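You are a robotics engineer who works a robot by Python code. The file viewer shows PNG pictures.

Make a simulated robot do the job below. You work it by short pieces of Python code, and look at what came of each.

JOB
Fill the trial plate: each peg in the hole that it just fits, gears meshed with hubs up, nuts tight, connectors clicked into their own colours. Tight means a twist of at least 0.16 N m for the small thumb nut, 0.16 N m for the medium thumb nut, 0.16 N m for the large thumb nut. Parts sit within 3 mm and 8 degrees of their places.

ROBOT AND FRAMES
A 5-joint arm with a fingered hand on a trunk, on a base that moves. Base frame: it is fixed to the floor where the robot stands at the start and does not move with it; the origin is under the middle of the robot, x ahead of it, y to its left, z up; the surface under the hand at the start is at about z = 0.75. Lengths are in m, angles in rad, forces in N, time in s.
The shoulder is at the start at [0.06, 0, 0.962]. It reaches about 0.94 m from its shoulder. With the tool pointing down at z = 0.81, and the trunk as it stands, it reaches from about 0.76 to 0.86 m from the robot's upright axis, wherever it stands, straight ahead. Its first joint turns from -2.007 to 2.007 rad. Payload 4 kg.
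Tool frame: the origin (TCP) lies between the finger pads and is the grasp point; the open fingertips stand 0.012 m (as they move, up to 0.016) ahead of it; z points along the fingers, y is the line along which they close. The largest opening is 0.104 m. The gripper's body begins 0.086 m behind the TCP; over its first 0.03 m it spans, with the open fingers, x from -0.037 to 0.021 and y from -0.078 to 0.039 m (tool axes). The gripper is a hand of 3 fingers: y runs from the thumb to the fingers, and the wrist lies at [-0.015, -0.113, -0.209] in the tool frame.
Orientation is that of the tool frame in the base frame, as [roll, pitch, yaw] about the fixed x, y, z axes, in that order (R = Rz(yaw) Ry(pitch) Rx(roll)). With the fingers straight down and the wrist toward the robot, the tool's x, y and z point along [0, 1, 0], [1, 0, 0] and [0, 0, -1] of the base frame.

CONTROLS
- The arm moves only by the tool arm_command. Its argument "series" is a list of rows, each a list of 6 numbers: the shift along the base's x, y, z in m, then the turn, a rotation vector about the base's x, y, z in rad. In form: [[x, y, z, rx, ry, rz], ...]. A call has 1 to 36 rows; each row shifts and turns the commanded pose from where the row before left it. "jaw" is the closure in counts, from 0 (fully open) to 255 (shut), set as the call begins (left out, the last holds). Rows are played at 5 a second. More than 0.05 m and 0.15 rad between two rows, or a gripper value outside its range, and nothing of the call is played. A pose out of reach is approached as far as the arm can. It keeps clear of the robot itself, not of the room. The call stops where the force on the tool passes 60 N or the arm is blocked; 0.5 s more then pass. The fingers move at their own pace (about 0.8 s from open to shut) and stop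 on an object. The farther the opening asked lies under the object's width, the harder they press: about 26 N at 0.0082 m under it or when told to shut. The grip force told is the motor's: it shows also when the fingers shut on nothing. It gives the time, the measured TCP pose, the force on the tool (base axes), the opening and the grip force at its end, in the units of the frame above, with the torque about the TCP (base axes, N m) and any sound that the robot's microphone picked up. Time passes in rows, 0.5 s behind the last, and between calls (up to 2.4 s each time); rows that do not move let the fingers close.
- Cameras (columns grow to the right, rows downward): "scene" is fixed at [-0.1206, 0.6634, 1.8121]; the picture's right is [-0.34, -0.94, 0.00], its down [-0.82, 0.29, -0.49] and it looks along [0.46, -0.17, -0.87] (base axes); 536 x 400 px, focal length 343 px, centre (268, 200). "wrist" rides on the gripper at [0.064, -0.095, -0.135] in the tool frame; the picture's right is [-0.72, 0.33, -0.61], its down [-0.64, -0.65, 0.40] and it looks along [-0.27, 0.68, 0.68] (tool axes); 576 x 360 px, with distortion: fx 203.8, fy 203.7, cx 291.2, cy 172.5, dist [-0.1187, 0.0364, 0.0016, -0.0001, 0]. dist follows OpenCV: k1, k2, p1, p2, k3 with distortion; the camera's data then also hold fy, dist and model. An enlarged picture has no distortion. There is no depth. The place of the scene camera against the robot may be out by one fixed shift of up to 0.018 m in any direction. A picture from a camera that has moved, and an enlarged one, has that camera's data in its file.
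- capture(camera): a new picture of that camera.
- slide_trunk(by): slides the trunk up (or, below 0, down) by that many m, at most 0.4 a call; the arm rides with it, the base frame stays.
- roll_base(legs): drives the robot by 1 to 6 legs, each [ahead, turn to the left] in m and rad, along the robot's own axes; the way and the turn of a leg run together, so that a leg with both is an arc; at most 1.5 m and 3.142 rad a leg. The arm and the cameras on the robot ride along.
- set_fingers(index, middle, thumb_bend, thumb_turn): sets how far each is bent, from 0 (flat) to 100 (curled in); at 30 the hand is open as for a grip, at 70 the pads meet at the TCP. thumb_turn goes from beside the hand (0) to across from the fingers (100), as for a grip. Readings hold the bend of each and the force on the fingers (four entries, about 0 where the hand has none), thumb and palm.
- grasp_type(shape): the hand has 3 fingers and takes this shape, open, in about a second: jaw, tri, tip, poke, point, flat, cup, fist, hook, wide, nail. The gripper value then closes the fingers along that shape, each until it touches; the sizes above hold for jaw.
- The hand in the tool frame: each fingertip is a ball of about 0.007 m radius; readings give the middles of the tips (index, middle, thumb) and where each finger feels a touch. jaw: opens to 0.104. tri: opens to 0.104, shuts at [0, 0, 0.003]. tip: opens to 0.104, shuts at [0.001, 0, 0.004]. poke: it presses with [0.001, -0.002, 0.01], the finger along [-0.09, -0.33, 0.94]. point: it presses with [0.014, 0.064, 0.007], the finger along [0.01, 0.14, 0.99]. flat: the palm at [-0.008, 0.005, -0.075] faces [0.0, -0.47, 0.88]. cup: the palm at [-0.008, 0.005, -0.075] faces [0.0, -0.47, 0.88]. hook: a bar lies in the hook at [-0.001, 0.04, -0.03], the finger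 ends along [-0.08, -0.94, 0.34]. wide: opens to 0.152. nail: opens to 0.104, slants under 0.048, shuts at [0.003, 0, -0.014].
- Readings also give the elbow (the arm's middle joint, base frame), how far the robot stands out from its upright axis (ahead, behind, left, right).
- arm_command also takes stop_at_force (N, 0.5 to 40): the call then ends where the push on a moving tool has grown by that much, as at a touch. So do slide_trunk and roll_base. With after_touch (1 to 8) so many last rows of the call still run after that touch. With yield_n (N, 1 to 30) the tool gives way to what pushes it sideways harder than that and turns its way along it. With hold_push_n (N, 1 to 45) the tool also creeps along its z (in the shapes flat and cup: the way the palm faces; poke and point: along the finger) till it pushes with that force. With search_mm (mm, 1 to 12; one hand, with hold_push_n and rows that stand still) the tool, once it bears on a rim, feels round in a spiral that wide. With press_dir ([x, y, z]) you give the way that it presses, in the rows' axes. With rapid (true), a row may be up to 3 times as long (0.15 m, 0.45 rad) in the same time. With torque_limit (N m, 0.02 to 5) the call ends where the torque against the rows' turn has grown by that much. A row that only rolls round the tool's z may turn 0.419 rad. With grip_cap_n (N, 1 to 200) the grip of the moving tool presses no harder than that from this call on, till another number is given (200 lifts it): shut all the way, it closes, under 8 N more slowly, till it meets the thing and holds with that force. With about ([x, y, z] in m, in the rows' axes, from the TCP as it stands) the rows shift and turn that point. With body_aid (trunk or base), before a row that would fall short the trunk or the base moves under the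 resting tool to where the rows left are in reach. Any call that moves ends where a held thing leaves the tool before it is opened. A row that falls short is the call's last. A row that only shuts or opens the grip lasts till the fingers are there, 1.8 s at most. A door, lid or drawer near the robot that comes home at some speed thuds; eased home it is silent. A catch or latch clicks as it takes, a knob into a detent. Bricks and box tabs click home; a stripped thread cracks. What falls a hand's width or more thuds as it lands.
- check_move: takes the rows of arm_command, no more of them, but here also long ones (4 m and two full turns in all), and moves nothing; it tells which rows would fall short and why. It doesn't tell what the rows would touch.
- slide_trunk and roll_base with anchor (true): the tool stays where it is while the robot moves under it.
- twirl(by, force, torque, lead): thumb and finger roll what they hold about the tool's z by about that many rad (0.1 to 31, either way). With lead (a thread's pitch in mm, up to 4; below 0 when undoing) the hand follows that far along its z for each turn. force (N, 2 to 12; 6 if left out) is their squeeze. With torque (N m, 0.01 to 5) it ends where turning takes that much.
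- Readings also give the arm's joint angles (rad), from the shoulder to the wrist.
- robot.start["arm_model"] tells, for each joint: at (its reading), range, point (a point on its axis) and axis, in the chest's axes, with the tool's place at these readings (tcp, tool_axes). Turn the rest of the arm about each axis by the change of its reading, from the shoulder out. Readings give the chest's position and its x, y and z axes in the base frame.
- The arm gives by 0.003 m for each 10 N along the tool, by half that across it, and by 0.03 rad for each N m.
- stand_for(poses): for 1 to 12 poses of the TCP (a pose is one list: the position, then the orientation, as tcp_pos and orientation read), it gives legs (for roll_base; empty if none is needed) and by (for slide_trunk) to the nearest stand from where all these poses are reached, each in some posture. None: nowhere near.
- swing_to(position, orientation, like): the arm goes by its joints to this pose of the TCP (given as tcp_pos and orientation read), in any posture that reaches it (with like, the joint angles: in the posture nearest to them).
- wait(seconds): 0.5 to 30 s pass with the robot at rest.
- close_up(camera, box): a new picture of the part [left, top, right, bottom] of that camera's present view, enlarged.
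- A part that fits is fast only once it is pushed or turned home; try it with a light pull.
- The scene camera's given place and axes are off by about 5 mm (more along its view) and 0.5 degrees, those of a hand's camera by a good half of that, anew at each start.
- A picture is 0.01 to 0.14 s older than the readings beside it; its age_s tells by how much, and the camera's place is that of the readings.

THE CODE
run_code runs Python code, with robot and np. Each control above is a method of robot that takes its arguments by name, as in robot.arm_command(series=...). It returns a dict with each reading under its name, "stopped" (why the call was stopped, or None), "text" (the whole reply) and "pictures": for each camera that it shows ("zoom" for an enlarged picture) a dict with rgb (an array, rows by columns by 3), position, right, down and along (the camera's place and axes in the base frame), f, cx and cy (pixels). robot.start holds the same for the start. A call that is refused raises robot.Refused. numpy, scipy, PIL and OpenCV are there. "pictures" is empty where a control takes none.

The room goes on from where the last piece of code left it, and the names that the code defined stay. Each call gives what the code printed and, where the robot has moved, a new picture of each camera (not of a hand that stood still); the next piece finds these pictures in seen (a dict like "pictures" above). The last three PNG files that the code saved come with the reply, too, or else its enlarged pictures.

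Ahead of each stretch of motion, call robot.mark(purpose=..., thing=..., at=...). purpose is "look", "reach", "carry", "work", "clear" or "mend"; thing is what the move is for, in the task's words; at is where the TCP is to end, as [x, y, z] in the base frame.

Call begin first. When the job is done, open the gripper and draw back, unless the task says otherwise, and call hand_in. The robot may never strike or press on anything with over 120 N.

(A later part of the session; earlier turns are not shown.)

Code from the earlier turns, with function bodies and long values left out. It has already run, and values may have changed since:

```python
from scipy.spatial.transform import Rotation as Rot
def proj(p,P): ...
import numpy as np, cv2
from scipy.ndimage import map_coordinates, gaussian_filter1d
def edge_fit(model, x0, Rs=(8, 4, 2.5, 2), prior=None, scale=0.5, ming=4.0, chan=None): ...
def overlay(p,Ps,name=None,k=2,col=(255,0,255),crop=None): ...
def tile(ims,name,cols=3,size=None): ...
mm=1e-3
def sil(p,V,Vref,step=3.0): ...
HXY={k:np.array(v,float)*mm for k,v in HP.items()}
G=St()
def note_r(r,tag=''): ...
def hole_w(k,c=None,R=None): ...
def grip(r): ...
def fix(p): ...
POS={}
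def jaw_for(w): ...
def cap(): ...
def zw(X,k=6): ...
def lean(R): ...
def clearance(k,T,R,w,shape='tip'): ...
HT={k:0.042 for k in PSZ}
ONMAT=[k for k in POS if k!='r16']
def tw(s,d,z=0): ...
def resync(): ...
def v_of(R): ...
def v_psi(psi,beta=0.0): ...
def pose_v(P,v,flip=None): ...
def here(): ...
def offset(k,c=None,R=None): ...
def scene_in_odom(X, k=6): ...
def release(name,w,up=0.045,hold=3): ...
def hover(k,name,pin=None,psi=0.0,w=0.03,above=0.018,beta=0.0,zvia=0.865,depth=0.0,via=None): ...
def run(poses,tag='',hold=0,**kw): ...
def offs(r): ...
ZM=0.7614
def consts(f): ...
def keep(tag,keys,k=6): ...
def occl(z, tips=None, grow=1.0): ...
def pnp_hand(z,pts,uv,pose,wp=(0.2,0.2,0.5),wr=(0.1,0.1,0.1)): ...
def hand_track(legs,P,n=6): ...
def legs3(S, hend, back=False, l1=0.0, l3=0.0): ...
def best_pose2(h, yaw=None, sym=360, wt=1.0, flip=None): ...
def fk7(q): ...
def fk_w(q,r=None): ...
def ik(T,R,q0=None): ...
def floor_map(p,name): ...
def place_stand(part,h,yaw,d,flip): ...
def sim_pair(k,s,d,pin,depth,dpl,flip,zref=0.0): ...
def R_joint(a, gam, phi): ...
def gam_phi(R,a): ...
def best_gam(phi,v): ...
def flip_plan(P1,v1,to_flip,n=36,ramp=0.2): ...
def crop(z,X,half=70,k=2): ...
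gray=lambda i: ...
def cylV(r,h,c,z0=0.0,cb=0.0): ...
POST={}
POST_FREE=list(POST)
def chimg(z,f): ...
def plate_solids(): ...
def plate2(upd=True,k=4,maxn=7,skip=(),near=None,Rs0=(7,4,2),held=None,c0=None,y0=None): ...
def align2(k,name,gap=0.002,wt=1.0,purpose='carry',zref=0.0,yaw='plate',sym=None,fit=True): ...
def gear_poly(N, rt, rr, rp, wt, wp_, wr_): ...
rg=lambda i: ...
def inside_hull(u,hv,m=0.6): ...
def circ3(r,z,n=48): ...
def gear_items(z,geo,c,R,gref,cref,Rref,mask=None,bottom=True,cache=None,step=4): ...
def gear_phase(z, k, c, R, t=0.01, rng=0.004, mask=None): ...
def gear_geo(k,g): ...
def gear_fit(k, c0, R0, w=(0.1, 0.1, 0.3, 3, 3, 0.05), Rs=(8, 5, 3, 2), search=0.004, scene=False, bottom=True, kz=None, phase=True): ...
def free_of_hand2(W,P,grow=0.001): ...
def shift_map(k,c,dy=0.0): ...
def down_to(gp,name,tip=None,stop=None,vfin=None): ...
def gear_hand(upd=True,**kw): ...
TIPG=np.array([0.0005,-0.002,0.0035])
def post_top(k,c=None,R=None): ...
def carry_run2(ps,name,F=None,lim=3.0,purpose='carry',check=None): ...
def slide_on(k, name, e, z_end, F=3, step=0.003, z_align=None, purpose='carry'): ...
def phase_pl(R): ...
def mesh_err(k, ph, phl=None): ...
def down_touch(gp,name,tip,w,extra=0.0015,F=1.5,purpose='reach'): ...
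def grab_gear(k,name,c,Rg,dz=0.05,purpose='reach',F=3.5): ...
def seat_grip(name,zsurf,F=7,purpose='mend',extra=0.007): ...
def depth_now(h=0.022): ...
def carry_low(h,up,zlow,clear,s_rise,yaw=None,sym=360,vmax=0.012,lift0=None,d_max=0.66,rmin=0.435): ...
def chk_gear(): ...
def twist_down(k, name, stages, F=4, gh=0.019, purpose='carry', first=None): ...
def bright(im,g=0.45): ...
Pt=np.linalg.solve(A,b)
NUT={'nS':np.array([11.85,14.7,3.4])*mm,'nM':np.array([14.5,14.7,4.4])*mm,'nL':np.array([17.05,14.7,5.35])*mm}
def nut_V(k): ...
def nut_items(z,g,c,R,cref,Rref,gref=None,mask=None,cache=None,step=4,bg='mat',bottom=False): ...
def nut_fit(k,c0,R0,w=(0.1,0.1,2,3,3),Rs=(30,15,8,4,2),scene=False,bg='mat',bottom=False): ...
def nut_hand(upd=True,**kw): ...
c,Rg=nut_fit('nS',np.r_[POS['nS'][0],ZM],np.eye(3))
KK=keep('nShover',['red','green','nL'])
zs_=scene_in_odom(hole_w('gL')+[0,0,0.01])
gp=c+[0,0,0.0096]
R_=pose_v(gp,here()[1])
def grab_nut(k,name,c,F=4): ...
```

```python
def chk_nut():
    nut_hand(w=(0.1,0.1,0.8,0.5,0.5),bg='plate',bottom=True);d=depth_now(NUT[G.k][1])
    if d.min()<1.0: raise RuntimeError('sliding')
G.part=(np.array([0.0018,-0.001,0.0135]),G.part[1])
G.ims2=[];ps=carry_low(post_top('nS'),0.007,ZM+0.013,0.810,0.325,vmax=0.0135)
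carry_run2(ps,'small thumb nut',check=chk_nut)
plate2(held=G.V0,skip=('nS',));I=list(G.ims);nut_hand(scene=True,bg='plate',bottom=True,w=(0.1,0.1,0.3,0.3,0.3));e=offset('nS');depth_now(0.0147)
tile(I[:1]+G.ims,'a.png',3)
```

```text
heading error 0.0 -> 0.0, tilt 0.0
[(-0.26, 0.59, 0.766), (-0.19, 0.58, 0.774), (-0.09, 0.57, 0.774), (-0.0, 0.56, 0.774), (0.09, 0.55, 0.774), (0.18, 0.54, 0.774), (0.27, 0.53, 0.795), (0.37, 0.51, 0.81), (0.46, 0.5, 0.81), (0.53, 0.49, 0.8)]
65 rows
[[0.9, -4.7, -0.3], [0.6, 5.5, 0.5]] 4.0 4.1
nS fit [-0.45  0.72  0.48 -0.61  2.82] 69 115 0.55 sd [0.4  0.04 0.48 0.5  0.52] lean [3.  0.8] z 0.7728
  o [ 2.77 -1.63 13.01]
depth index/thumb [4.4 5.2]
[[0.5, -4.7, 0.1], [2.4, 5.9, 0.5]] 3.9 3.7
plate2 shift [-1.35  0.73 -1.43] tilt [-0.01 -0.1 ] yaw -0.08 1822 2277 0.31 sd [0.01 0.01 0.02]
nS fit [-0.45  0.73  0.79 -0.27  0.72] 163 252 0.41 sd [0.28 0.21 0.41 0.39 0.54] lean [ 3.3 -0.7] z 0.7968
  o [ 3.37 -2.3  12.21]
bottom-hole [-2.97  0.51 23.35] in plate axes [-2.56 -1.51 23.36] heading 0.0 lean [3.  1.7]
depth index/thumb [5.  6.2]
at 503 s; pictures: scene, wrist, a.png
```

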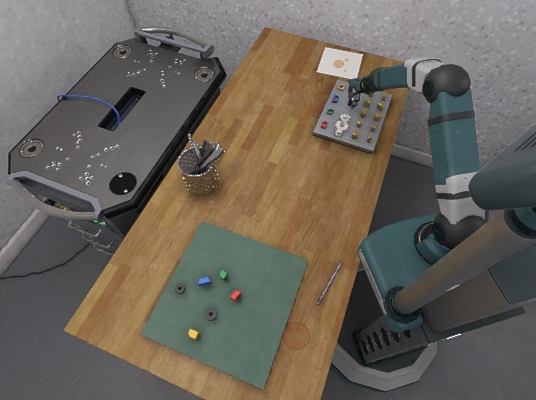

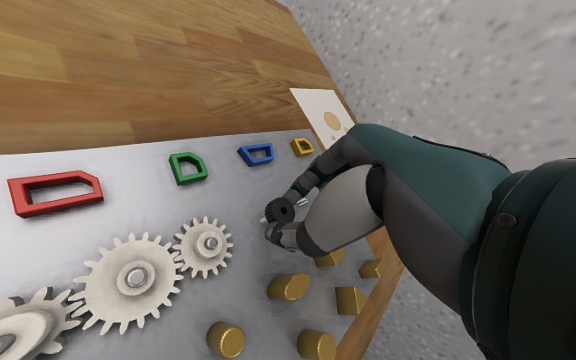

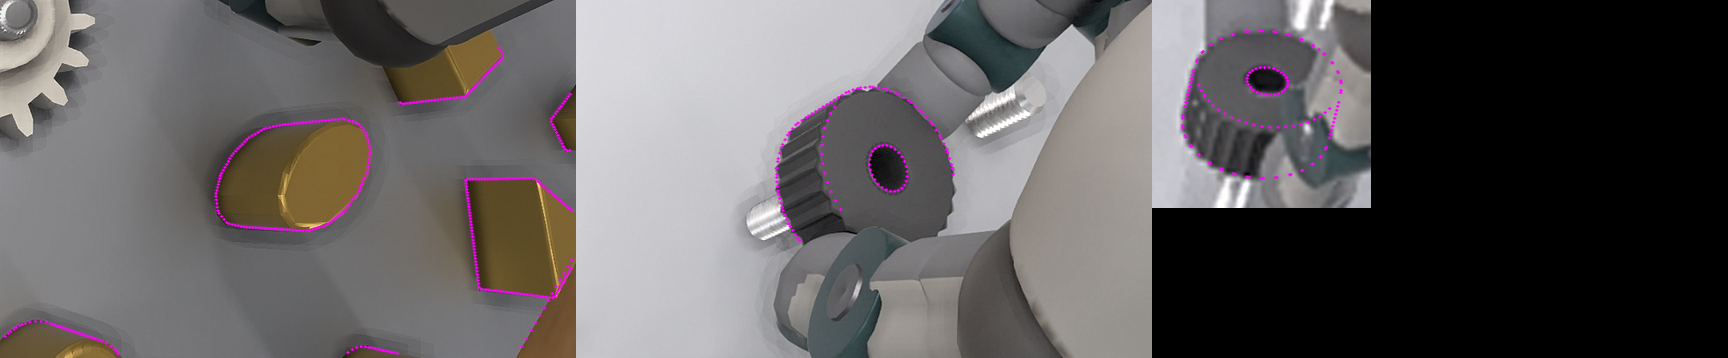

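```python
def slide_to_tips(h=0.010,share=0.75):
    t=np.array(G.r['fingertips']);o,Rp=G.part;g=o+Rp@[0,0,h];cam=G.R.T@(fix(G.W)['position']-G.T);d=(g-cam)/np.linalg.norm(g-cam)
    y=(t[0,1]+t[2,1])/2+0.0005;s=(y-g[1])/d[1]*share;G.part=(o+s*d,Rp);print('tips',(t[[0,2]]/mm).round(1).tolist(),'slid',round(s/mm,2),'o',(G.part[0]/mm).round(2))
nut_hand(scene=True,bg='plate',bottom=True,w=(0.1,0.1,0.1,0.1,0.1),Rs=(4,3,2))
slide_to_tips();e=offset('nS')
o,Rp=G.part;Vw=G.T+(o+G.V0@Rp.T)@G.R.T;z=scene_in_odom(Vw.mean(0));z1=zw(Vw.mean(0))
cir=G.T+(o+circ3(NUT['nS'][0],NUT['nS'][1])[0]@Rp.T)@G.R.T
tile([overlay(dict(z1,rgb=bright(z1['rgb'],0.7)),[sil(z1,Vw,Vw,5)[0],cir],k=2,crop=40),overlay(dict(z,rgb=bright(z['rgb'],0.7)),[sil(z,Vw,Vw,2)[0],cir],k=7,crop=40)],'b.png',2)
```

```text
nS fit [ 0.    0.    0.01  0.03 -0.06] 158 251 0.41 sd [0.28 0.21 0.41 0.4  0.54] lean [ 3.2 -0.7] z 0.7968
  o [ 3.38 -2.28 12.2 ]
tips [[0.5, 15.9, 3.6], [-0.4, -19.0, 2.7]] slid 0.91 o [ 3.06 -1.81 12.9 ]
bottom-hole [-2.52  0.14 22.66] in plate axes [-1.99 -1.5  22.66] heading -0.0 lean [3.  1.6]
at 503 s; pictures: b.png
```

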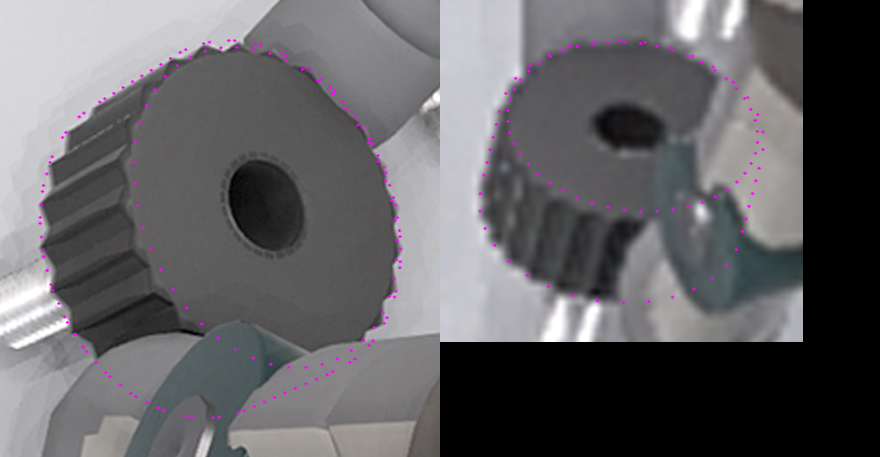

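```python
def set_on(k,name,z_end,F=3,level=1.0,z_align=None,purpose='carry',step=0.0015):
    c,Rpl=G.pl;ax=c+Rpl@np.r_[HXY[k],0];o,Rp=G.part;p0,v0=here();dT=G.cmd[0]-G.T;dR=G.R@pose_v(p0,v0).T
    foot=G.T+G.R@o;h0=(foot-ax)[2];v1=v0+level*(-Rp[:,2]-v_of(G.R));v1/=np.linalg.norm(v1);za=POST[k][3]+0.002 if z_align is None else z_align
    def pose(ft,v):
        T=ft-G.R@o
        for _ in range(4): R=pose_v(T+dT,v);T=ft-dR@R@o
        return T+dT,R
    n0=int(max(2,np.ceil(max(np.linalg.norm((foot-ax)[:2])/0.0015,(h0-za)/0.002,np.linalg.norm(v1-v0)/0.02))));ps=[]
    for t in np.arange(1,n0+1)/n0:
        u=min(1,t*1.3);ps.append(pose(np.r_[foot[:2]+(ax-foot)[:2]*u,ax[2]+h0+(za-h0)*t],v0+(v1-v0)*u))
    n=int(np.ceil((za-z_end)/step));ps+=[pose(ax+[0,0,z],v1) for z in np.linspace(za,z_end,n+1)[1:]]
    G.z_mouth=ps[-1][0][2]-z_end
    robot.mark(purpose=purpose,thing=name,at=ps[-1][0].tolist())
    r=run(ps,'set on '+k,stop_at_force=F);print(r['stopped'] and r['stopped'][:60],'foot height',round((G.cmd[0][2]-G.z_mouth)/mm,1));grip(r);cap()
    print([l for l in r['text'].split('\n') if 'sound' in l or 'click' in l or 'heard' in l]);return r
r=set_on('nS','small thumb nut',0.004,level=0.6)
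plate2(held=G.V0,skip=('nS',));nut_hand(scene=True,bg='plate',bottom=True,w=(0.1,0.1,0.3,0.2,0.2));e=offset('nS')
tile(G.ims,'a.png',2)
```

```text
None foot height 4.0
w 0.0188 F 4.3 tips [[0.5, 15.9, 3.6], [-7.9, -3.0, -55.2], [-0.4, -19.0, 2.7]] touch [[1.6, 10.4, 3.9], None, [1.4, -14.4, 3.2]] ff [3.4, 0.0, 0.0, 0.1, 5.3, 0.0] f [-2.2, -0.8, 1.8] tq [0.02, 0.04, -0.01]
[]
plate2 shift [ 2.09 -1.32 -0.74] tilt [-0.02 -0.01] yaw 0.08 1678 2241 0.33 sd [0.01 0.02 0.02]
nS fit [ 0.66 -0.87 -1.89 -1.07 -2.15] 149 244 0.49 sd [0.34 0.24 0.47 0.41 0.56] lean [-0.6  0.8] z 0.7771
  o [ 2.13 -0.68 14.84]
bottom-hole [ 0.48 -0.26  3.03] in plate axes [0.53 0.11 3.03] heading -0.0 lean [-1.   0.2]
at 506 s; pictures: scene, wrist, a.png
```

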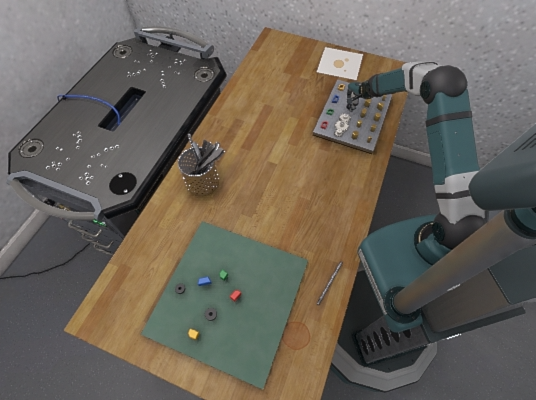

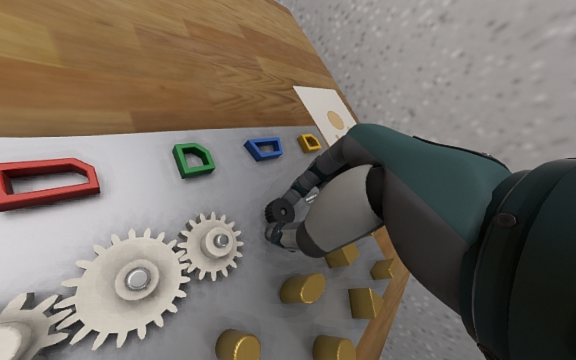

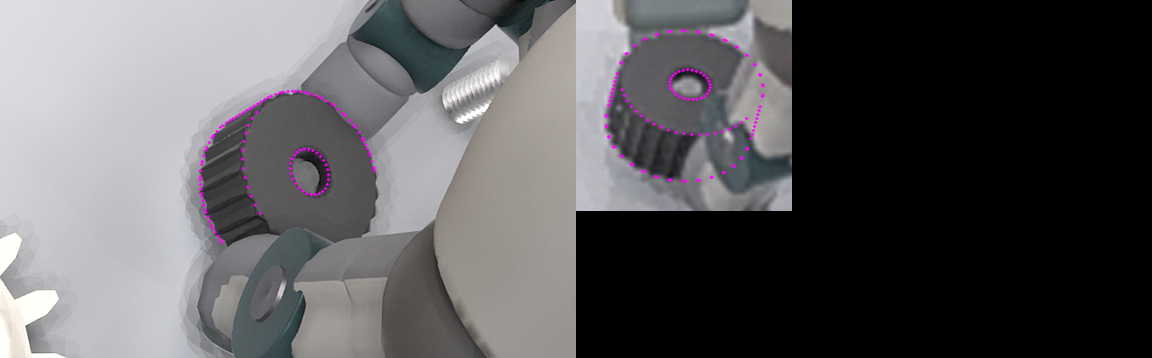

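```python
p0,v0=here();print(v0,G.R.T@np.array(G.r['contact_force']))
d=G.R@np.array([0.0012,-0.0007,0]);d[2]=0
pts=[p0+d*min(1,t*2)+[0,0,-0.003*t] for t in(0.25,0.5,0.75,1)];vs=[v0+(np.array([0,0,1.])-v0)*min(1,t*2) for t in(0.25,0.5,0.75,1)]
robot.mark(purpose='work',thing='small thumb nut',at=pts[-1].tolist())
r=run([(P,pose_v(P,v)) for P,v in zip(pts,vs)],'press nut',stop_at_force=3);print(r['stopped'],(G.cmd[0]-p0)/mm);grip(r);cap()
plate2(held=G.V0,skip=('nS',));nut_hand(scene=True,bg='plate',bottom=True,w=(0.1,0.1,0.3,0.2,0.2));e=offset('nS')
print(r['text'])
tile(G.ims,'a.png',2)
```

```text
[ 0.0041 -0.0342  0.9994] [-1.0715 -2.0276 -1.8603]
stopped in row 4: the force on the tool changed by as much as was asked; the commanded pose now lies on the row's line, as far along as the tool got [-0.4151  0.9641 -1.1336]
w 0.0188 F 3.7 tips [[0.5, 15.9, 3.6], [-7.9, -3.0, -55.2], [-0.4, -19.0, 2.7]] touch [[1.2, 11.2, 3.9], None, [1.6, -12.4, 3.8]] ff [4.1, 0.1, 0.1, 0.0, 4.2, 0.0] f [-0.7, -2.7, 1.2] tq [0.02, 0.02, 0.02]
plate2 shift [ 0.65  0.8  -0.28] tilt [ 0.02 -0.11] yaw 0.01 1699 2254 0.35 sd [0.01 0.02 0.02]
nS fit [-0.14 -0.4   0.75 -0.15 -0.93] 152 245 0.41 sd [0.31 0.22 0.45 0.42 0.55] lean [-0.2  0.6] z 0.7774
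  o [ 1.71 -0.58 14.1 ]
bottom-hole [ 0.35 -0.31  2.85] in plate axes [ 0.47 -0.01  2.85] heading -0.0 lean [-0.5  0.4]
time: 507.4
tcp_pos: [0.7268, 0.0228, 0.7918]
orientation: [3.134, -0.002, 1.448]
contact_force: [-0.7, -2.7, 1.2]
ft_torque: [0.02, 0.02, 0.02]
gripper_width: 0.0188
grasp_force: 3.7
shape: tip
bend: [62.0, 98.0, 62.0, 100.0]
finger forces: [4.1, 0.1, 0.1, 0.0, 4.2, 0.0]
fingertips: [[0.0005, 0.0159, 0.0036], [-0.0079, -0.003, -0.0552], [-0.0004, -0.019, 0.0027]]
touch: [[0.0012, 0.0112, 0.0039], -, [0.0016, -0.0124, 0.0038]]
joint angles: [0.087, 0.883, 0.0, 1.487, 0.0, 0.117, 0.0]
elbow: [0.3394, 0.0567, 1.2284]
joints allow a turn about the tool's z of: [0.0, 0.0]
trunk travel left (down, up): [-0.555, 0.435]
robot x, y, heading: [-0.006, 0.094, -0.039]
stands out: [0.777, 0.286, 0.326, 0.326]
chest position: [-0.0045, 0.0937, 1.0428]
chest axes: [[0.9993, -0.0372, 0.0001], [0.0372, 0.9993, 0.0001], [-0.0001, -0.0001, 1.0]]
stopped in row 4: the force on the tool changed by as much as was asked; the commanded pose now lies on the row's line, as far along as the tool got
at 507 s; pictures: scene, wrist, a.png
```

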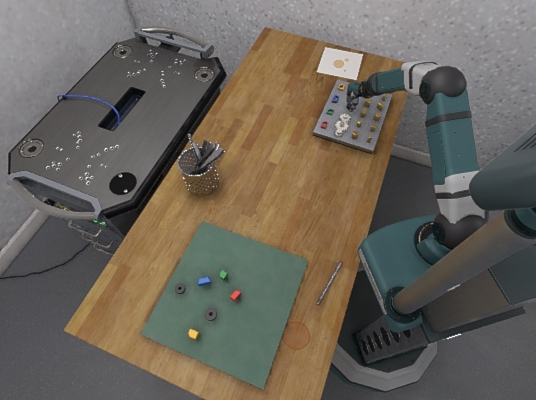

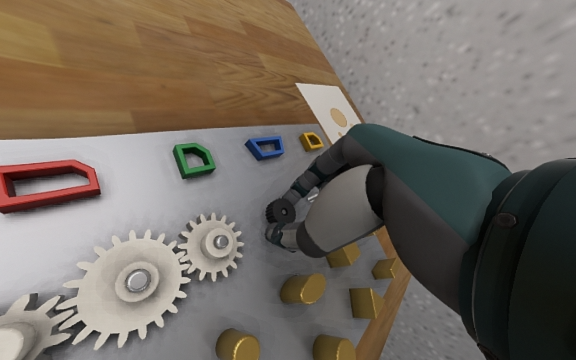

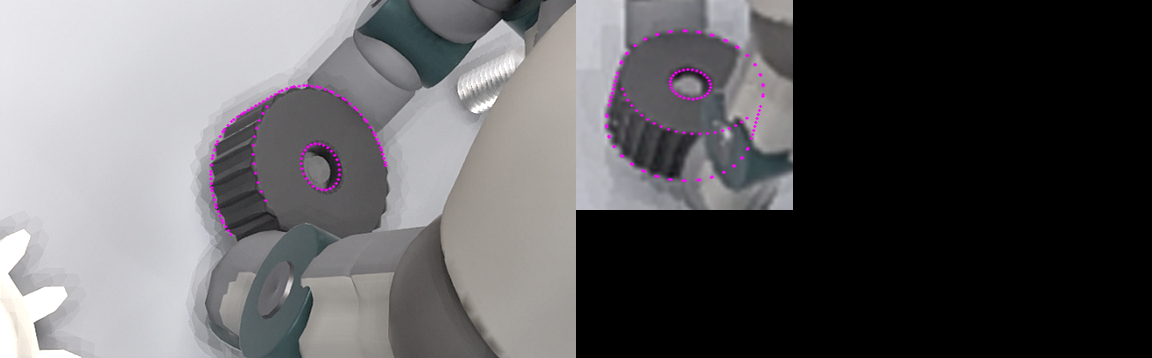

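```python
def nut_state(k,h0=None):
    cap();plate2(skip=(k,));c0=hole_w(k,*G.pl)+[0,0,0.002 if h0 is None else h0]
    # the nut is on its stud: only its height is free
    c,R=nut_fit(k,c0,np.eye(3),w=(8,8,0.05,3,3),Rs=(24,12,6,3,2),scene=True,bg='plate',bottom=True)
    h=(c-hole_w(k,*G.pl))[2];print(k,'foot height %.2f'%(h/mm),'in tool',(G.R.T@(c-G.T)/mm).round(1));return h
def do_twirl(k,name,**kw):
    robot.mark(purpose='work',thing=name,at=G.cmd[0].tolist());t0=G.r['time']
    r=robot.twirl(**kw);note_r(r,'twirl');print('\n'.join(l for l in r['text'].split('\n') if not l.startswith(('chest','stands','robot x','trunk','joints allow','elbow','joint angles','orientation'))));print('took',r['time']-t0);resync();return r
h0=nut_state('nS',0.003)
r=do_twirl('nS','small thumb nut',by=6.3,force=6,torque=0.24,lead=1.0)
h1=nut_state('nS',0.002);tile(G.ims,'a.png',2)
```

```text
plate2 shift [-0.   -0.   -0.28] tilt [ 0.03 -0.1 ] yaw 0.0 1693 2254 0.35 sd [0.01 0.02 0.02]
nS fit [ 0.01 -0.01  0.27  0.02  0.06] 149 247 0.32 sd [0.1  0.07 0.15 0.25 0.27] lean [ 0.1 -0. ] z 0.7778
nS foot height 3.27 in tool [ 2.  -1.  13.7]
time: 527.9
tcp_pos: [0.7259, 0.0247, 0.7915]
contact_force: [0.5, 0.1, 0.0]
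ft_torque: [0.0, 0.01, 0.01]
gripper_width: 0.0241
grasp_force: 0.0
shape: tip
bend: [60.0, 93.0, 64.0, 100.0]
finger forces: [0.0, 0.0, 0.1, 0.0, 0.1, 0.0]
fingertips: [[0.0058, 0.0196, 0.0043], [-0.0088, -0.0032, -0.0475], [-0.0062, -0.0219, 0.0045]]
fingers rolled: 6.283
strokes: 10
took 20.5
plate2 shift [-0.67  0.1   0.09] tilt [ 0.02 -0.07] yaw -0.08 1748 2260 0.34 sd [0.01 0.02 0.02]
nS fit [-0.02 -0.09  0.01 -0.07  0.06] 155 277 0.56 sd [0.09 0.07 0.14 0.25 0.24] lean [0.1 0.1] z 0.7769
nS foot height 2.01 in tool [ 0.5  0.1 13.6]
at 528 s; pictures: scene, wrist, a.png
```

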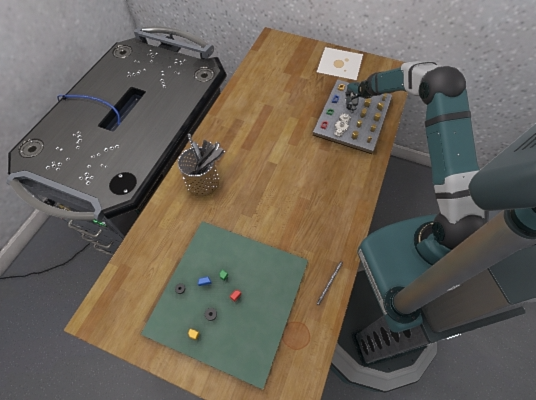

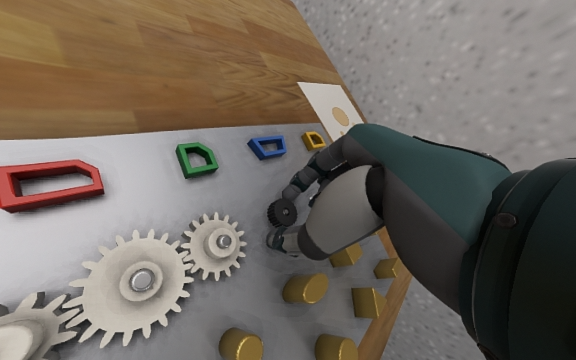

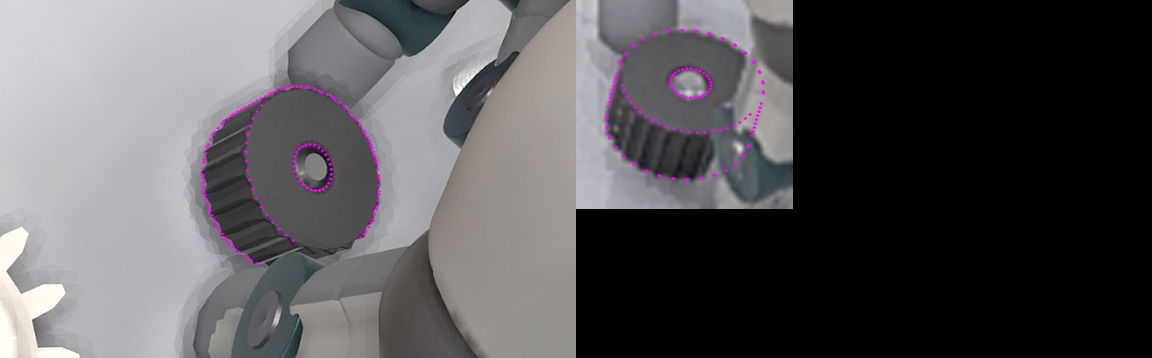

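```python
r=do_twirl('nS','small thumb nut',by=18,force=7,torque=0.24,lead=1.0)
h1=nut_state('nS',0.001);tile(G.ims,'a.png',2)
```

```text
time: 581.4
tcp_pos: [0.7264, 0.025, 0.7911]
contact_force: [-0.3, 0.0, -0.3]
ft_torque: [0.02, 0.05, 0.01]
gripper_width: 0.0426
grasp_force: 0.0
shape: tip
bend: [53.0, 93.0, 53.0, 100.0]
finger forces: [0.1, 0.0, 0.1, 0.0, 0.1, 0.1]
fingertips: [[0.0003, 0.028, 0.0047], [-0.0095, -0.0033, -0.0467], [0.0, -0.0294, 0.0028]]
fingers rolled: 7.837
strokes: 11
stopped: it turns too hard, or the strokes slip, at about 0.03 N m
took 53.5
plate2 shift [ 0.53 -0.36 -0.49] tilt [-0.16 -0.14] yaw -0.03 1724 2323 0.37 sd [0.01 0.02 0.02]
nS fit [-0.04 -0.08 -0.48 -0.12  0.08] 149 271 0.43 sd [0.09 0.07 0.14 0.26 0.24] lean [0.1 0.1] z 0.7749
nS foot height 0.52 in tool [-0.5  1.1 14.2]
at 581 s; pictures: scene, wrist, a.png
```

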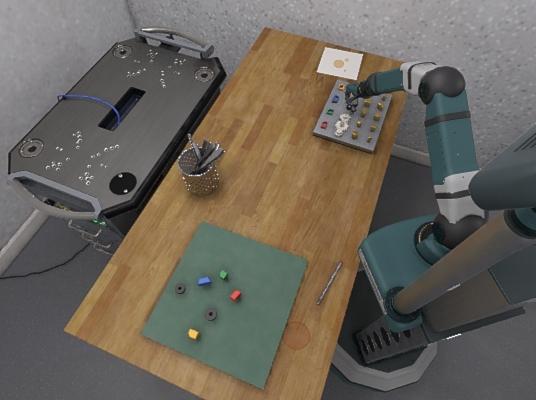

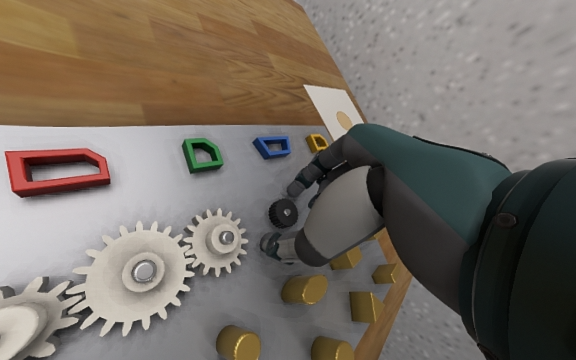

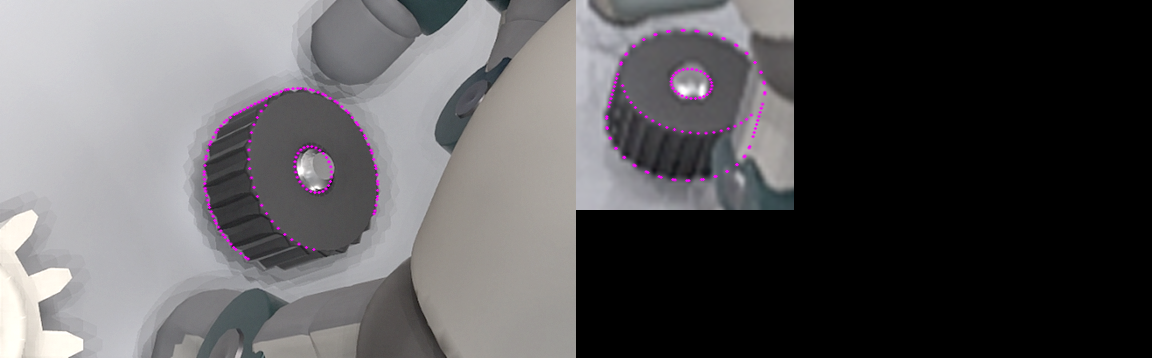

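```python
GN=np.array([0.0002,-0.001,0.0036])
def nut_frame(k,hg=0.0098):
    # fixes, from the present pictures, where the stud's axis lies in commanded coordinates
    c,Rpl=G.pl;p0,v0=here();G.nut_ax=c+Rpl@np.r_[HXY[k],hg]+(G.cmd[0]-G.T);G.nut_dR=G.R@pose_v(p0,v0).T
def nut_pose(psi,d=np.zeros(3),beta=0.0):
    v=v_psi(np.radians(psi),np.radians(beta));T=G.nut_ax+d
    for _ in range(4): R=pose_v(T,v);T=G.nut_ax+d-R@GN
    return T,R
def tq(r,tag=''):
    f=np.array(r['contact_force']);t=np.array(r['ft_torque']);arm=(G.cmd[0]-G.nut_ax);tz=(t+np.cross(arm,f))[2]
    print(tag,'twist %.3f'%tz,'f',(G.cmd[1].T@f).round(1),'tq',t,'ff',r['finger forces'][0],r['finger forces'][4],'tips',(np.array(r['fingertips'])[[0,2]]/mm).round(1).tolist(),'offs',offs(r),r['stopped'] and r['stopped'][:50],[l for l in r['text'].split('\n') if 'sound' in l or 'heard' in l]);return tz
nut_frame('nS');p0,v0=here();T1,R1=nut_pose(10)
robot.mark(purpose='work',thing='small thumb nut',at=T1.tolist())
ps=[]
for t in(1/3,2/3,1): T_,R_=nut_pose(10*t);ps.append((T_+(p0-nut_pose(0)[0])*(1-t),R_))
r=run(ps,'pre',jaw=jaw_for(0.034));r=run([],'close',hold=4,jaw=255,grip_cap_n=18);tq(r,'closed')
PSI=10
def twist_to(psi,step=2.0,hold=2,**kw):
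    global PSI
    n=max(1,int(np.ceil(abs(psi-PSI)/step)));ps=[nut_pose(a) for a in np.linspace(PSI,psi,n+1)[1:]]
    r=run(ps,'twist',hold=hold,**kw);PSI=psi;return tq(r,'psi %.0f'%psi)
tz=twist_to(4)
if abs(tz)<0.15: tz=twist_to(-2)
cap();tile([zw(hole_w('nS')+[0,0,0.01])['rgb']],'a.png',1)
```

```text
closed twist -0.051 f [-0.9 -1.2  0.1] tq [-0.01 -0.04 -0.05] ff 16.3 17.1 tips [[1.3, 15.1, 4.4], [0.1, -18.3, 2.8]] offs [[0.2, -4.2, -0.6], [-0.1, 5.7, -0.5]] None []
psi 4 twist 0.029 f [-1.2 -0.2  0.2] tq [-0.01 -0.02  0.03] ff 16.5 17.0 tips [[1.9, 15.4, 3.9], [-1.1, -18.0, 2.7]] offs [[0.5, -4.5, -0.1], [-0.8, 5.3, -0.1]] None []
psi -2 twist 0.086 f [-4.2 -0.  -0.9] tq [ 0.01 -0.05  0.09] ff 16.5 18.0 tips [[2.5, 14.1, 4.1], [-1.8, -17.4, 2.3]] offs [[-0.8, -2.7, 0.3], [0.7, 4.2, 1.1]] None []
at 587 s; pictures: scene, wrist, a.png
```

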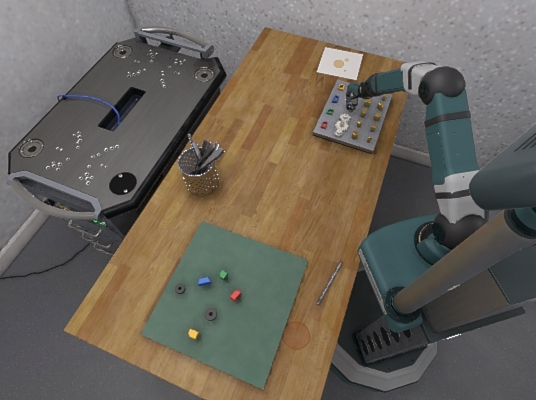

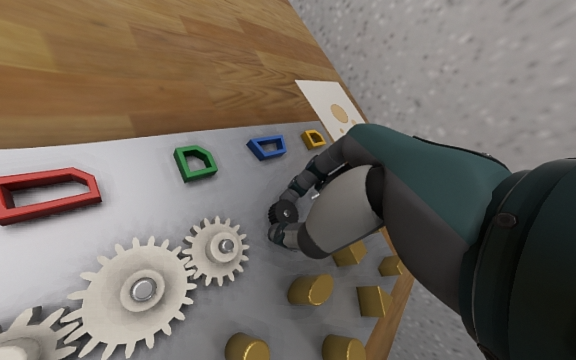

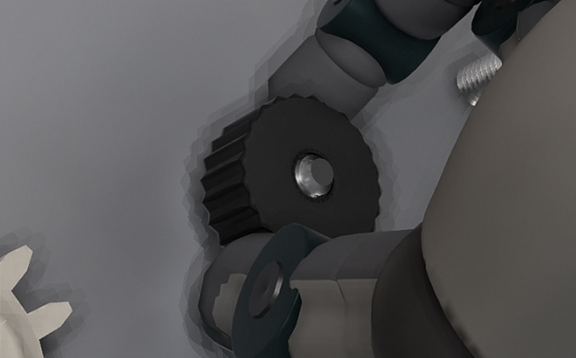

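```python
def rebalance(r,gain=0.00035):
    f=np.array(r['contact_force']);d=np.r_[f[:2]*gain,0];G.nut_ax_cmd=getattr(G,'nut_ax_cmd',np.zeros(3))+d;return d
G.nut_d=np.zeros(3)
def twist_to(psi,step=2.0,hold=2,gain=0.0003,**kw):
    global PSI
    f=np.array(G.r['contact_force']);d0=G.nut_d.copy();G.nut_d=d0+np.r_[np.clip(f[:2]*gain,-0.0015,0.0015),0]
    n=max(1,int(np.ceil(abs(psi-PSI)/step)));ps=[nut_pose(a,d0+(G.nut_d-d0)*t) for a,t in zip(np.linspace(PSI,psi,n+1)[1:],np.arange(1,n+1)/n)]
    r=run(ps,'twist',hold=hold,**kw);PSI=psi;return tq(r,'psi %.0f'%psi)
tz=twist_to(-8)
if tz<0.17: tz=twist_to(-14)
cap();tile([bright(zw(hole_w('nS')+[0,0,0.01])['rgb'],0.7)],'a.png',1)
```

```text
psi -8 twist 0.172 f [-2.9 -2.4  0.4] tq [-0.05  0.01  0.18] ff 17.0 19.0 tips [[2.5, 14.1, 4.1], [-1.8, -17.4, 2.3]] offs [[-0.2, -2.3, 0.2], [1.7, 3.5, 1.3]] None []
at 588 s; pictures: scene, wrist, a.png
```

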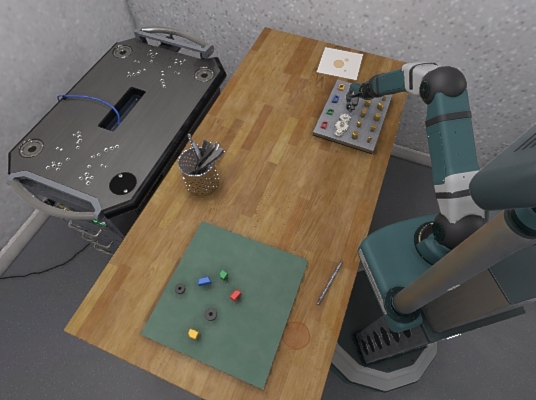

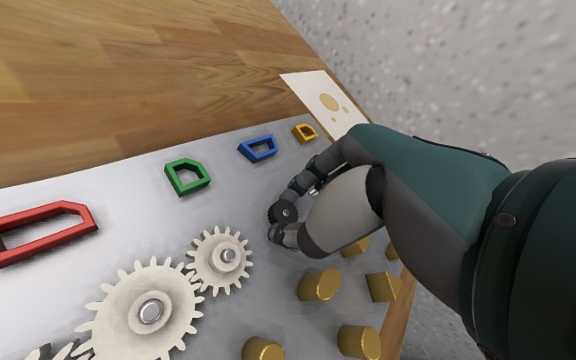

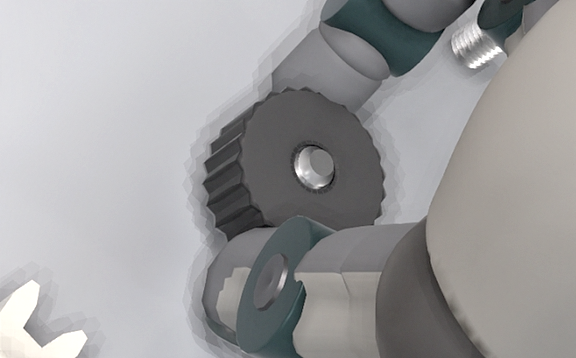

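```python
tz=twist_to(-14)
if tz<0.22: tz=twist_to(-18)
cap();tile([bright(zw(hole_w('nS')+[0,0,0.01])['rgb'],0.7)],'a.png',1)
```

```text
psi -14 twist 0.269 f [-2.3  0.2 -0.8] tq [-0.02 -0.03  0.27] ff 19.8 20.0 tips [[2.3, 15.0, 3.7], [-0.9, -17.7, 3.1]] offs [[0.0, -4.0, 0.4], [0.2, 3.5, -0.6]] None []
at 589 s; pictures: scene, wrist, a.png
```

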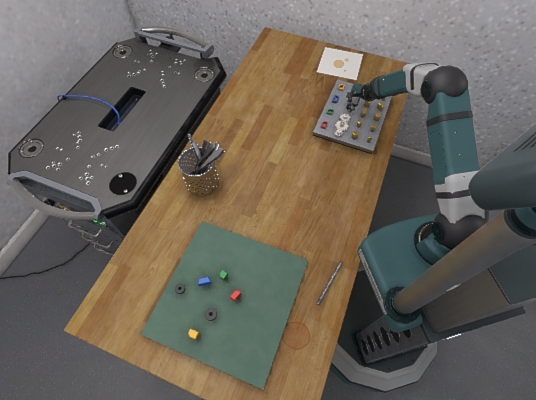

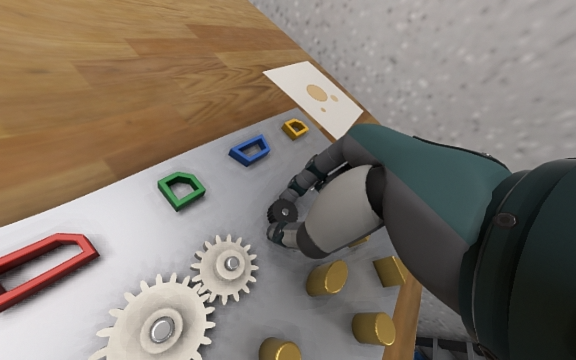

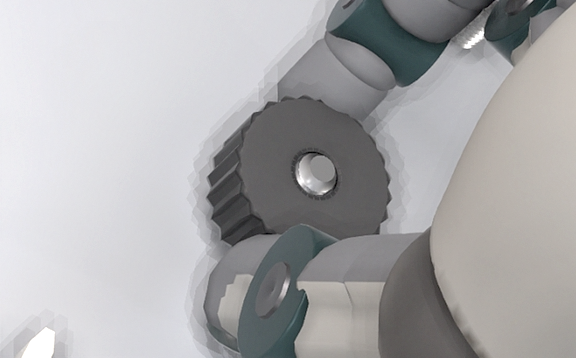

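```python
def knurl_phase(k,h=0.0003,N=None,fit=True):
    c0=hole_w(k,*G.pl)+[0,0,h];Rpl=G.pl[1]
    if fit: c0,_=nut_fit(k,c0,np.eye(3),w=(0.3,0.3,3,3,3),Rs=(10,5,3,2),bg='plate',bottom=True)
    z=zw(c0+[0,0,0.01]);Wf=fix(G.W);a=np.arange(720)*2*np.pi/720;g=gray(z['rgb'].astype(np.float32))
    V=c0+cylV(NUT[k][0]-0.0002,NUT[k][1],0.0001,z0=0.004);hv=proj(z,V);vals=0;ok=np.ones(720,bool)
    for dr in(0.0003,0.0005,0.0007):
        P=c0+np.c_[(NUT[k][0]+dr)*np.cos(a),(NUT[k][0]+dr)*np.sin(a),np.full(720,NUT[k][1]-0.0004)]@Rpl.T;u=proj(z,P).astype(np.float32)
        vals=vals+cv2.remap(g,u[None,:,0],u[None,:,1],cv2.INTER_LINEAR)[0];ok&=free_of_hand2(Wf,P,0.002)&~inside_hull(u,hv,0.0)
    vals=-(vals-gaussian_filter1d(vals,15,mode='wrap'))*ok
    sp={n:(vals*np.exp(1j*n*a)).sum() for n in range(16,34)};n=N or max(sp,key=lambda n:abs(sp[n]))
    ph=np.degrees(np.angle(sp[n]))/n%(360/n);print(k,'ridges',n,'heading %.1f'%ph,'strength %.0f'%(abs(sp[n])/max(1,ok.sum())),ok.sum());return ph
plate2(skip=('nS',));knurl_phase('nS')
release('small thumb nut',0.036,up=0.042,hold=3);ONMAT.remove('nS');POST_FREE.remove('nS');cap();plate2();knurl_phase('nS');I=list(G.ims)
nut_state('nS',0.0003);tile(I+G.ims,'a.png',3)
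```

```text
plate2 shift [-2.14 -0.04  0.82] tilt [-0.02 -0.06] yaw 0.07 1660 2053 0.29 sd [0.01 0.02 0.02]
nS fit [-0.06 -0.13  0.06  0.08 -0.01] 45 102 0.71 sd [0.18 0.13 0.29 0.26 0.3 ] lean [-0.  -0.1] z 0.776
nS ridges 24 heading 5.6 strength 14 264
plate2 shift [ 1.4   0.22 -0.57] tilt [ 0.   -0.21] yaw -0.15 1797 2096 0.33 sd [0.01 0.02 0.02]
nS fit [ 0.18 -0.18 -0.05  0.02 -0.03] 52 118 0.83 sd [0.13 0.1  0.3  0.28 0.3 ] lean [-0. -0.] z 0.7746
nS ridges 24 heading 5.1 strength 31 274
plate2 shift [-0.   -0.   -0.57] tilt [ 0.   -0.22] yaw 0.0 1798 2097 0.33 sd [0.01 0.02 0.02]
nS fit [ 0.02  0.    0.21 -0.03 -0.04] 155 250 0.31 sd [0.08 0.07 0.18 0.28 0.28] lean [-0.  0.] z 0.7748
nS foot height 0.51 in tool [-6.1 -1.2 53.6]
at 591 s; pictures: scene, wrist, a.png
```

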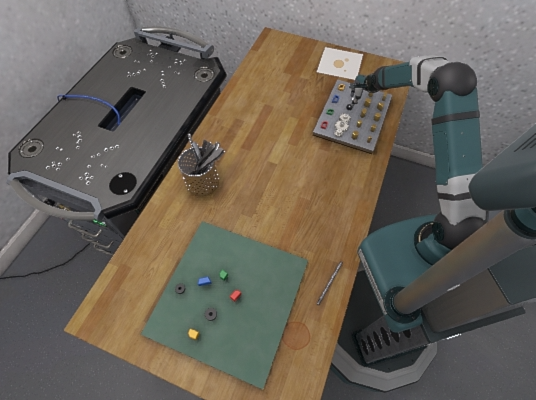

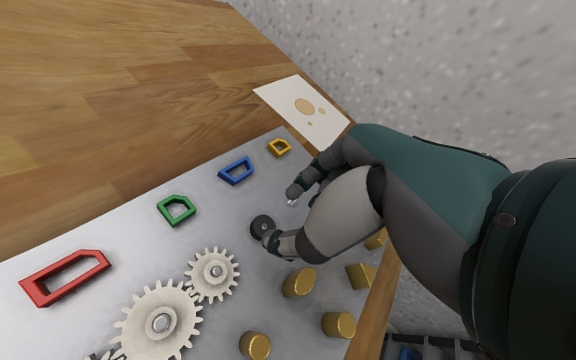

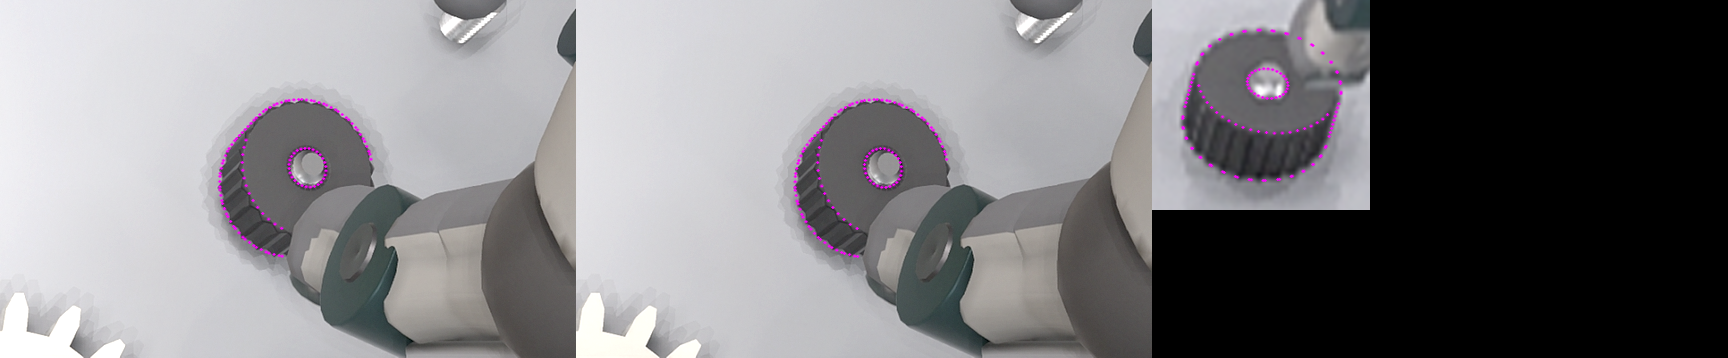

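```python
for k in NUT: NUT[k][1]=0.0151;HT[k]=0.0151
hover('nM','medium thumb nut',psi=0.0,beta=0.0,w=0.041,above=0.026,zvia=0.84,via=tw(0.0,0.62,0.845))
print((G.T-G.cmd[0])/mm)
c,Rg=nut_fit('nM',np.r_[POS['nM'][0],ZM+(G.T-G.cmd[0])[2]*0.5],np.eye(3),w=(0.1,0.1,0.6,3,3));print((c[:2]-POS['nM'][0])/mm)
gp=c+[0,0,0.0098];R_=pose_v(gp,here()[1]);print(clearance('nM',gp-R_@TIPG,R_,0.041))
G.zm=ZM;KK=keep('nMhover',['blue','yellow','nL'])
tile(G.ims+KK,'a.png',3)
```

```text
psi 0.0 a 27.5 J1 79.2 wrist 0.629 26
[-0.1503  1.3546 -2.0135]
nM fit [-2.97  0.23  0.38  0.03 -0.04] 65 94 0.58 sd [0.27 0.27 0.56 0.3  0.29] lean [-0. -0.] z 0.7608
[-2.9599  0.238 ]
{'blue': np.float64(9.3)}
at 598 s; pictures: scene, wrist, a.png
```

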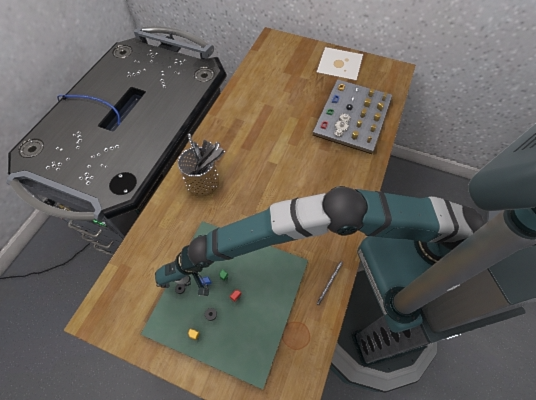

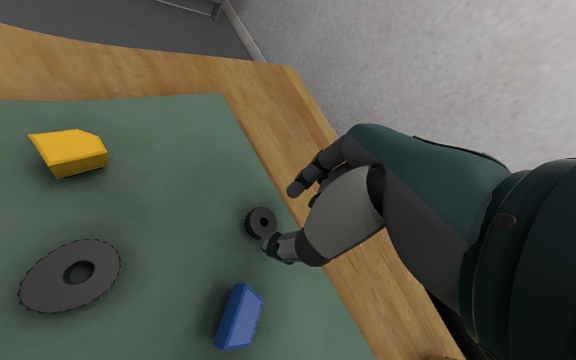

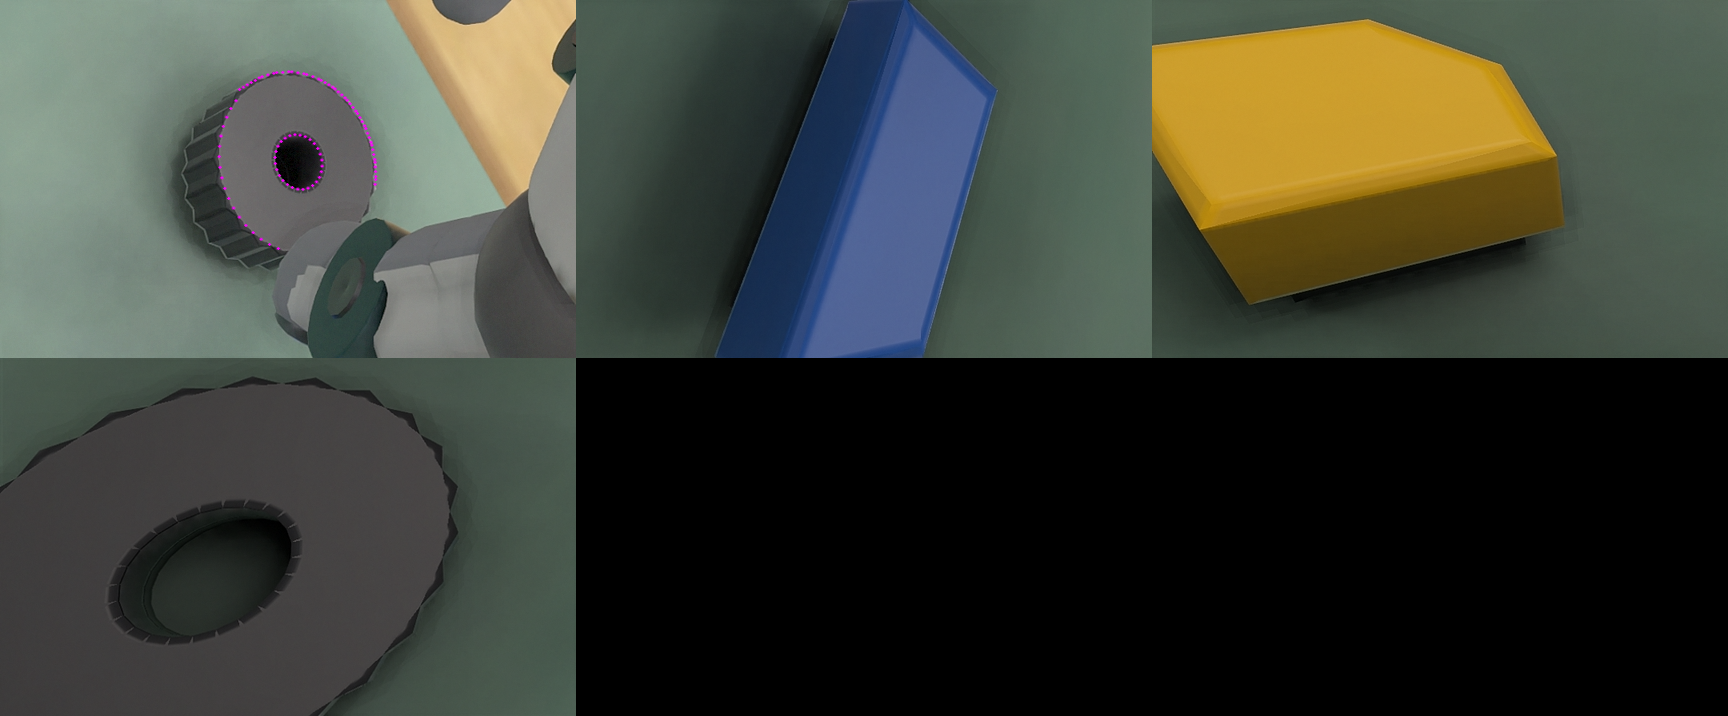

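```python
def grab_nut(k,name,c,F=4):
    down_to(c+[0,0,0.0098],name,TIPG)
    r=run([],'close',hold=4,jaw=255,grip_cap_n=F);grip(r);cap()
    G.k=k;G.V0=nut_V(k);G.part=(np.array([0.0005,-0.0012,0.0133]),G.R.T);nut_hand(w=(0.1,0.1,0.5,3,3),Rs=(24,12,6,3,2),bottom=True);slide_to_tips();return depth_now(NUT[k][1])
grab_nut('nM','medium thumb nut',c)
tile(G.ims,'a.png',1)
```

```text
move [ -2.6  -1.2 -30.1]
w 0.0229 F 4.0 tips [[-0.3, 18.1, 3.9], [-7.9, -2.5, -54.3], [0.3, -21.6, 4.3]] touch [[0.1, 13.7, 3.3], None, [-0.1, -16.4, 3.2]] ff [4.2, 0.1, 0.0, 0.0, 4.2, 0.0] f [-0.01, 0.09, 0.13] tq [-0.02, 0.02, -0.02]
nM fit [-0.36  0.11 -0.37 -0.06 -0.01] 76 123 0.68 sd [0.22 0.24 0.4  0.29 0.25] lean [-0.   0.1] z 0.762
  o [ 0.87 -1.18 13.67]
tips [[-0.3, 18.1, 3.9], [0.3, -21.6, 4.3]] slid -0.14 o [ 0.92 -1.26 13.56]
depth index/thumb [5.4 5.9]
at 601 s; pictures: scene, wrist, a.png
```

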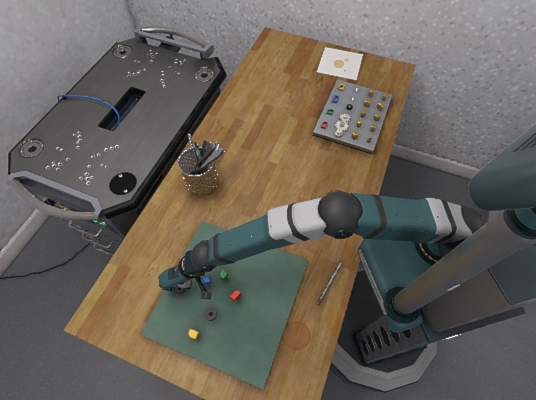

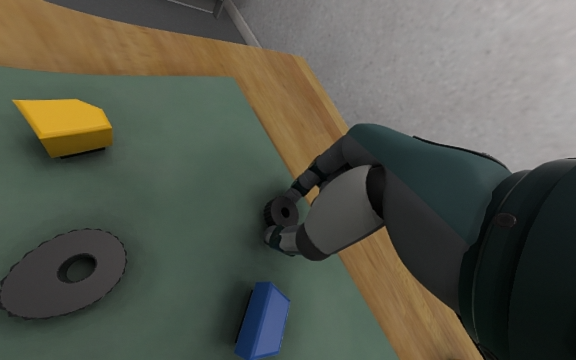

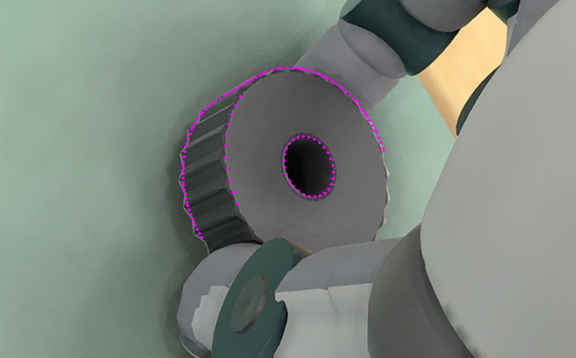

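```python
G.ims2=[];ps=carry_low(post_top('nM'),0.007,0.80,0.810,0.33,vmax=0.0145,lift0=(0.803,-0.2))
carry_run2(ps,'medium thumb nut',check=lambda:None)
plate2(held=G.V0,skip=('nM',));I=list(G.ims);nut_hand(scene=True,bg='plate',bottom=True,w=(0.1,0.1,0.3,0.3,0.3));slide_to_tips();e=offset('nM');depth_now(0.0151)
tile(I[:1]+G.ims,'a.png',3)
```

```text
heading error 0.0 -> 0.0, tilt 0.0
[(-0.38, 0.76, 0.765), (-0.34, 0.75, 0.803), (-0.24, 0.72, 0.803), (-0.15, 0.68, 0.801), (-0.06, 0.66, 0.8), (0.04, 0.64, 0.8), (0.14, 0.62, 0.8), (0.24, 0.59, 0.802), (0.33, 0.56, 0.81), (0.43, 0.54, 0.81), (0.53, 0.51, 0.81), (0.59, 0.49, 0.798)]
78 rows
[[0.3, -4.8, 0.4], [0.7, 5.6, -2.0]] 4.0 4.0
[[0.3, -4.7, 0.3], [1.6, 5.4, -0.7]] 4.0 3.8
[[-0.5, -5.7, 0.7], [0.7, 5.7, -1.6]] 4.1 4.0
plate2 shift [ 0.04  0.84 -0.88] tilt [-0.13 -0.08] yaw 0.2 1844 2225 0.27 sd [0.01 0.02 0.03]
nM fit [-0.67  0.96  0.95  0.42  1.62] 173 276 0.4 sd [0.24 0.18 0.35 0.4  0.44] lean [1.6 0.1] z 0.7963
  o [ 1.79 -2.38 12.6 ]
tips [[-0.3, 18.1, 3.9], [0.3, -21.6, 4.3]] slid 1.16 o [ 1.37 -1.77 13.5 ]
bottom-hole [ 0.92  0.55 21.36] in plate axes [ 0.41  1.   21.36] heading 0.0 lean [1.3 1. ]
depth index/thumb [4.9 6.5]
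at 618 s; pictures: scene, wrist, a.png
```

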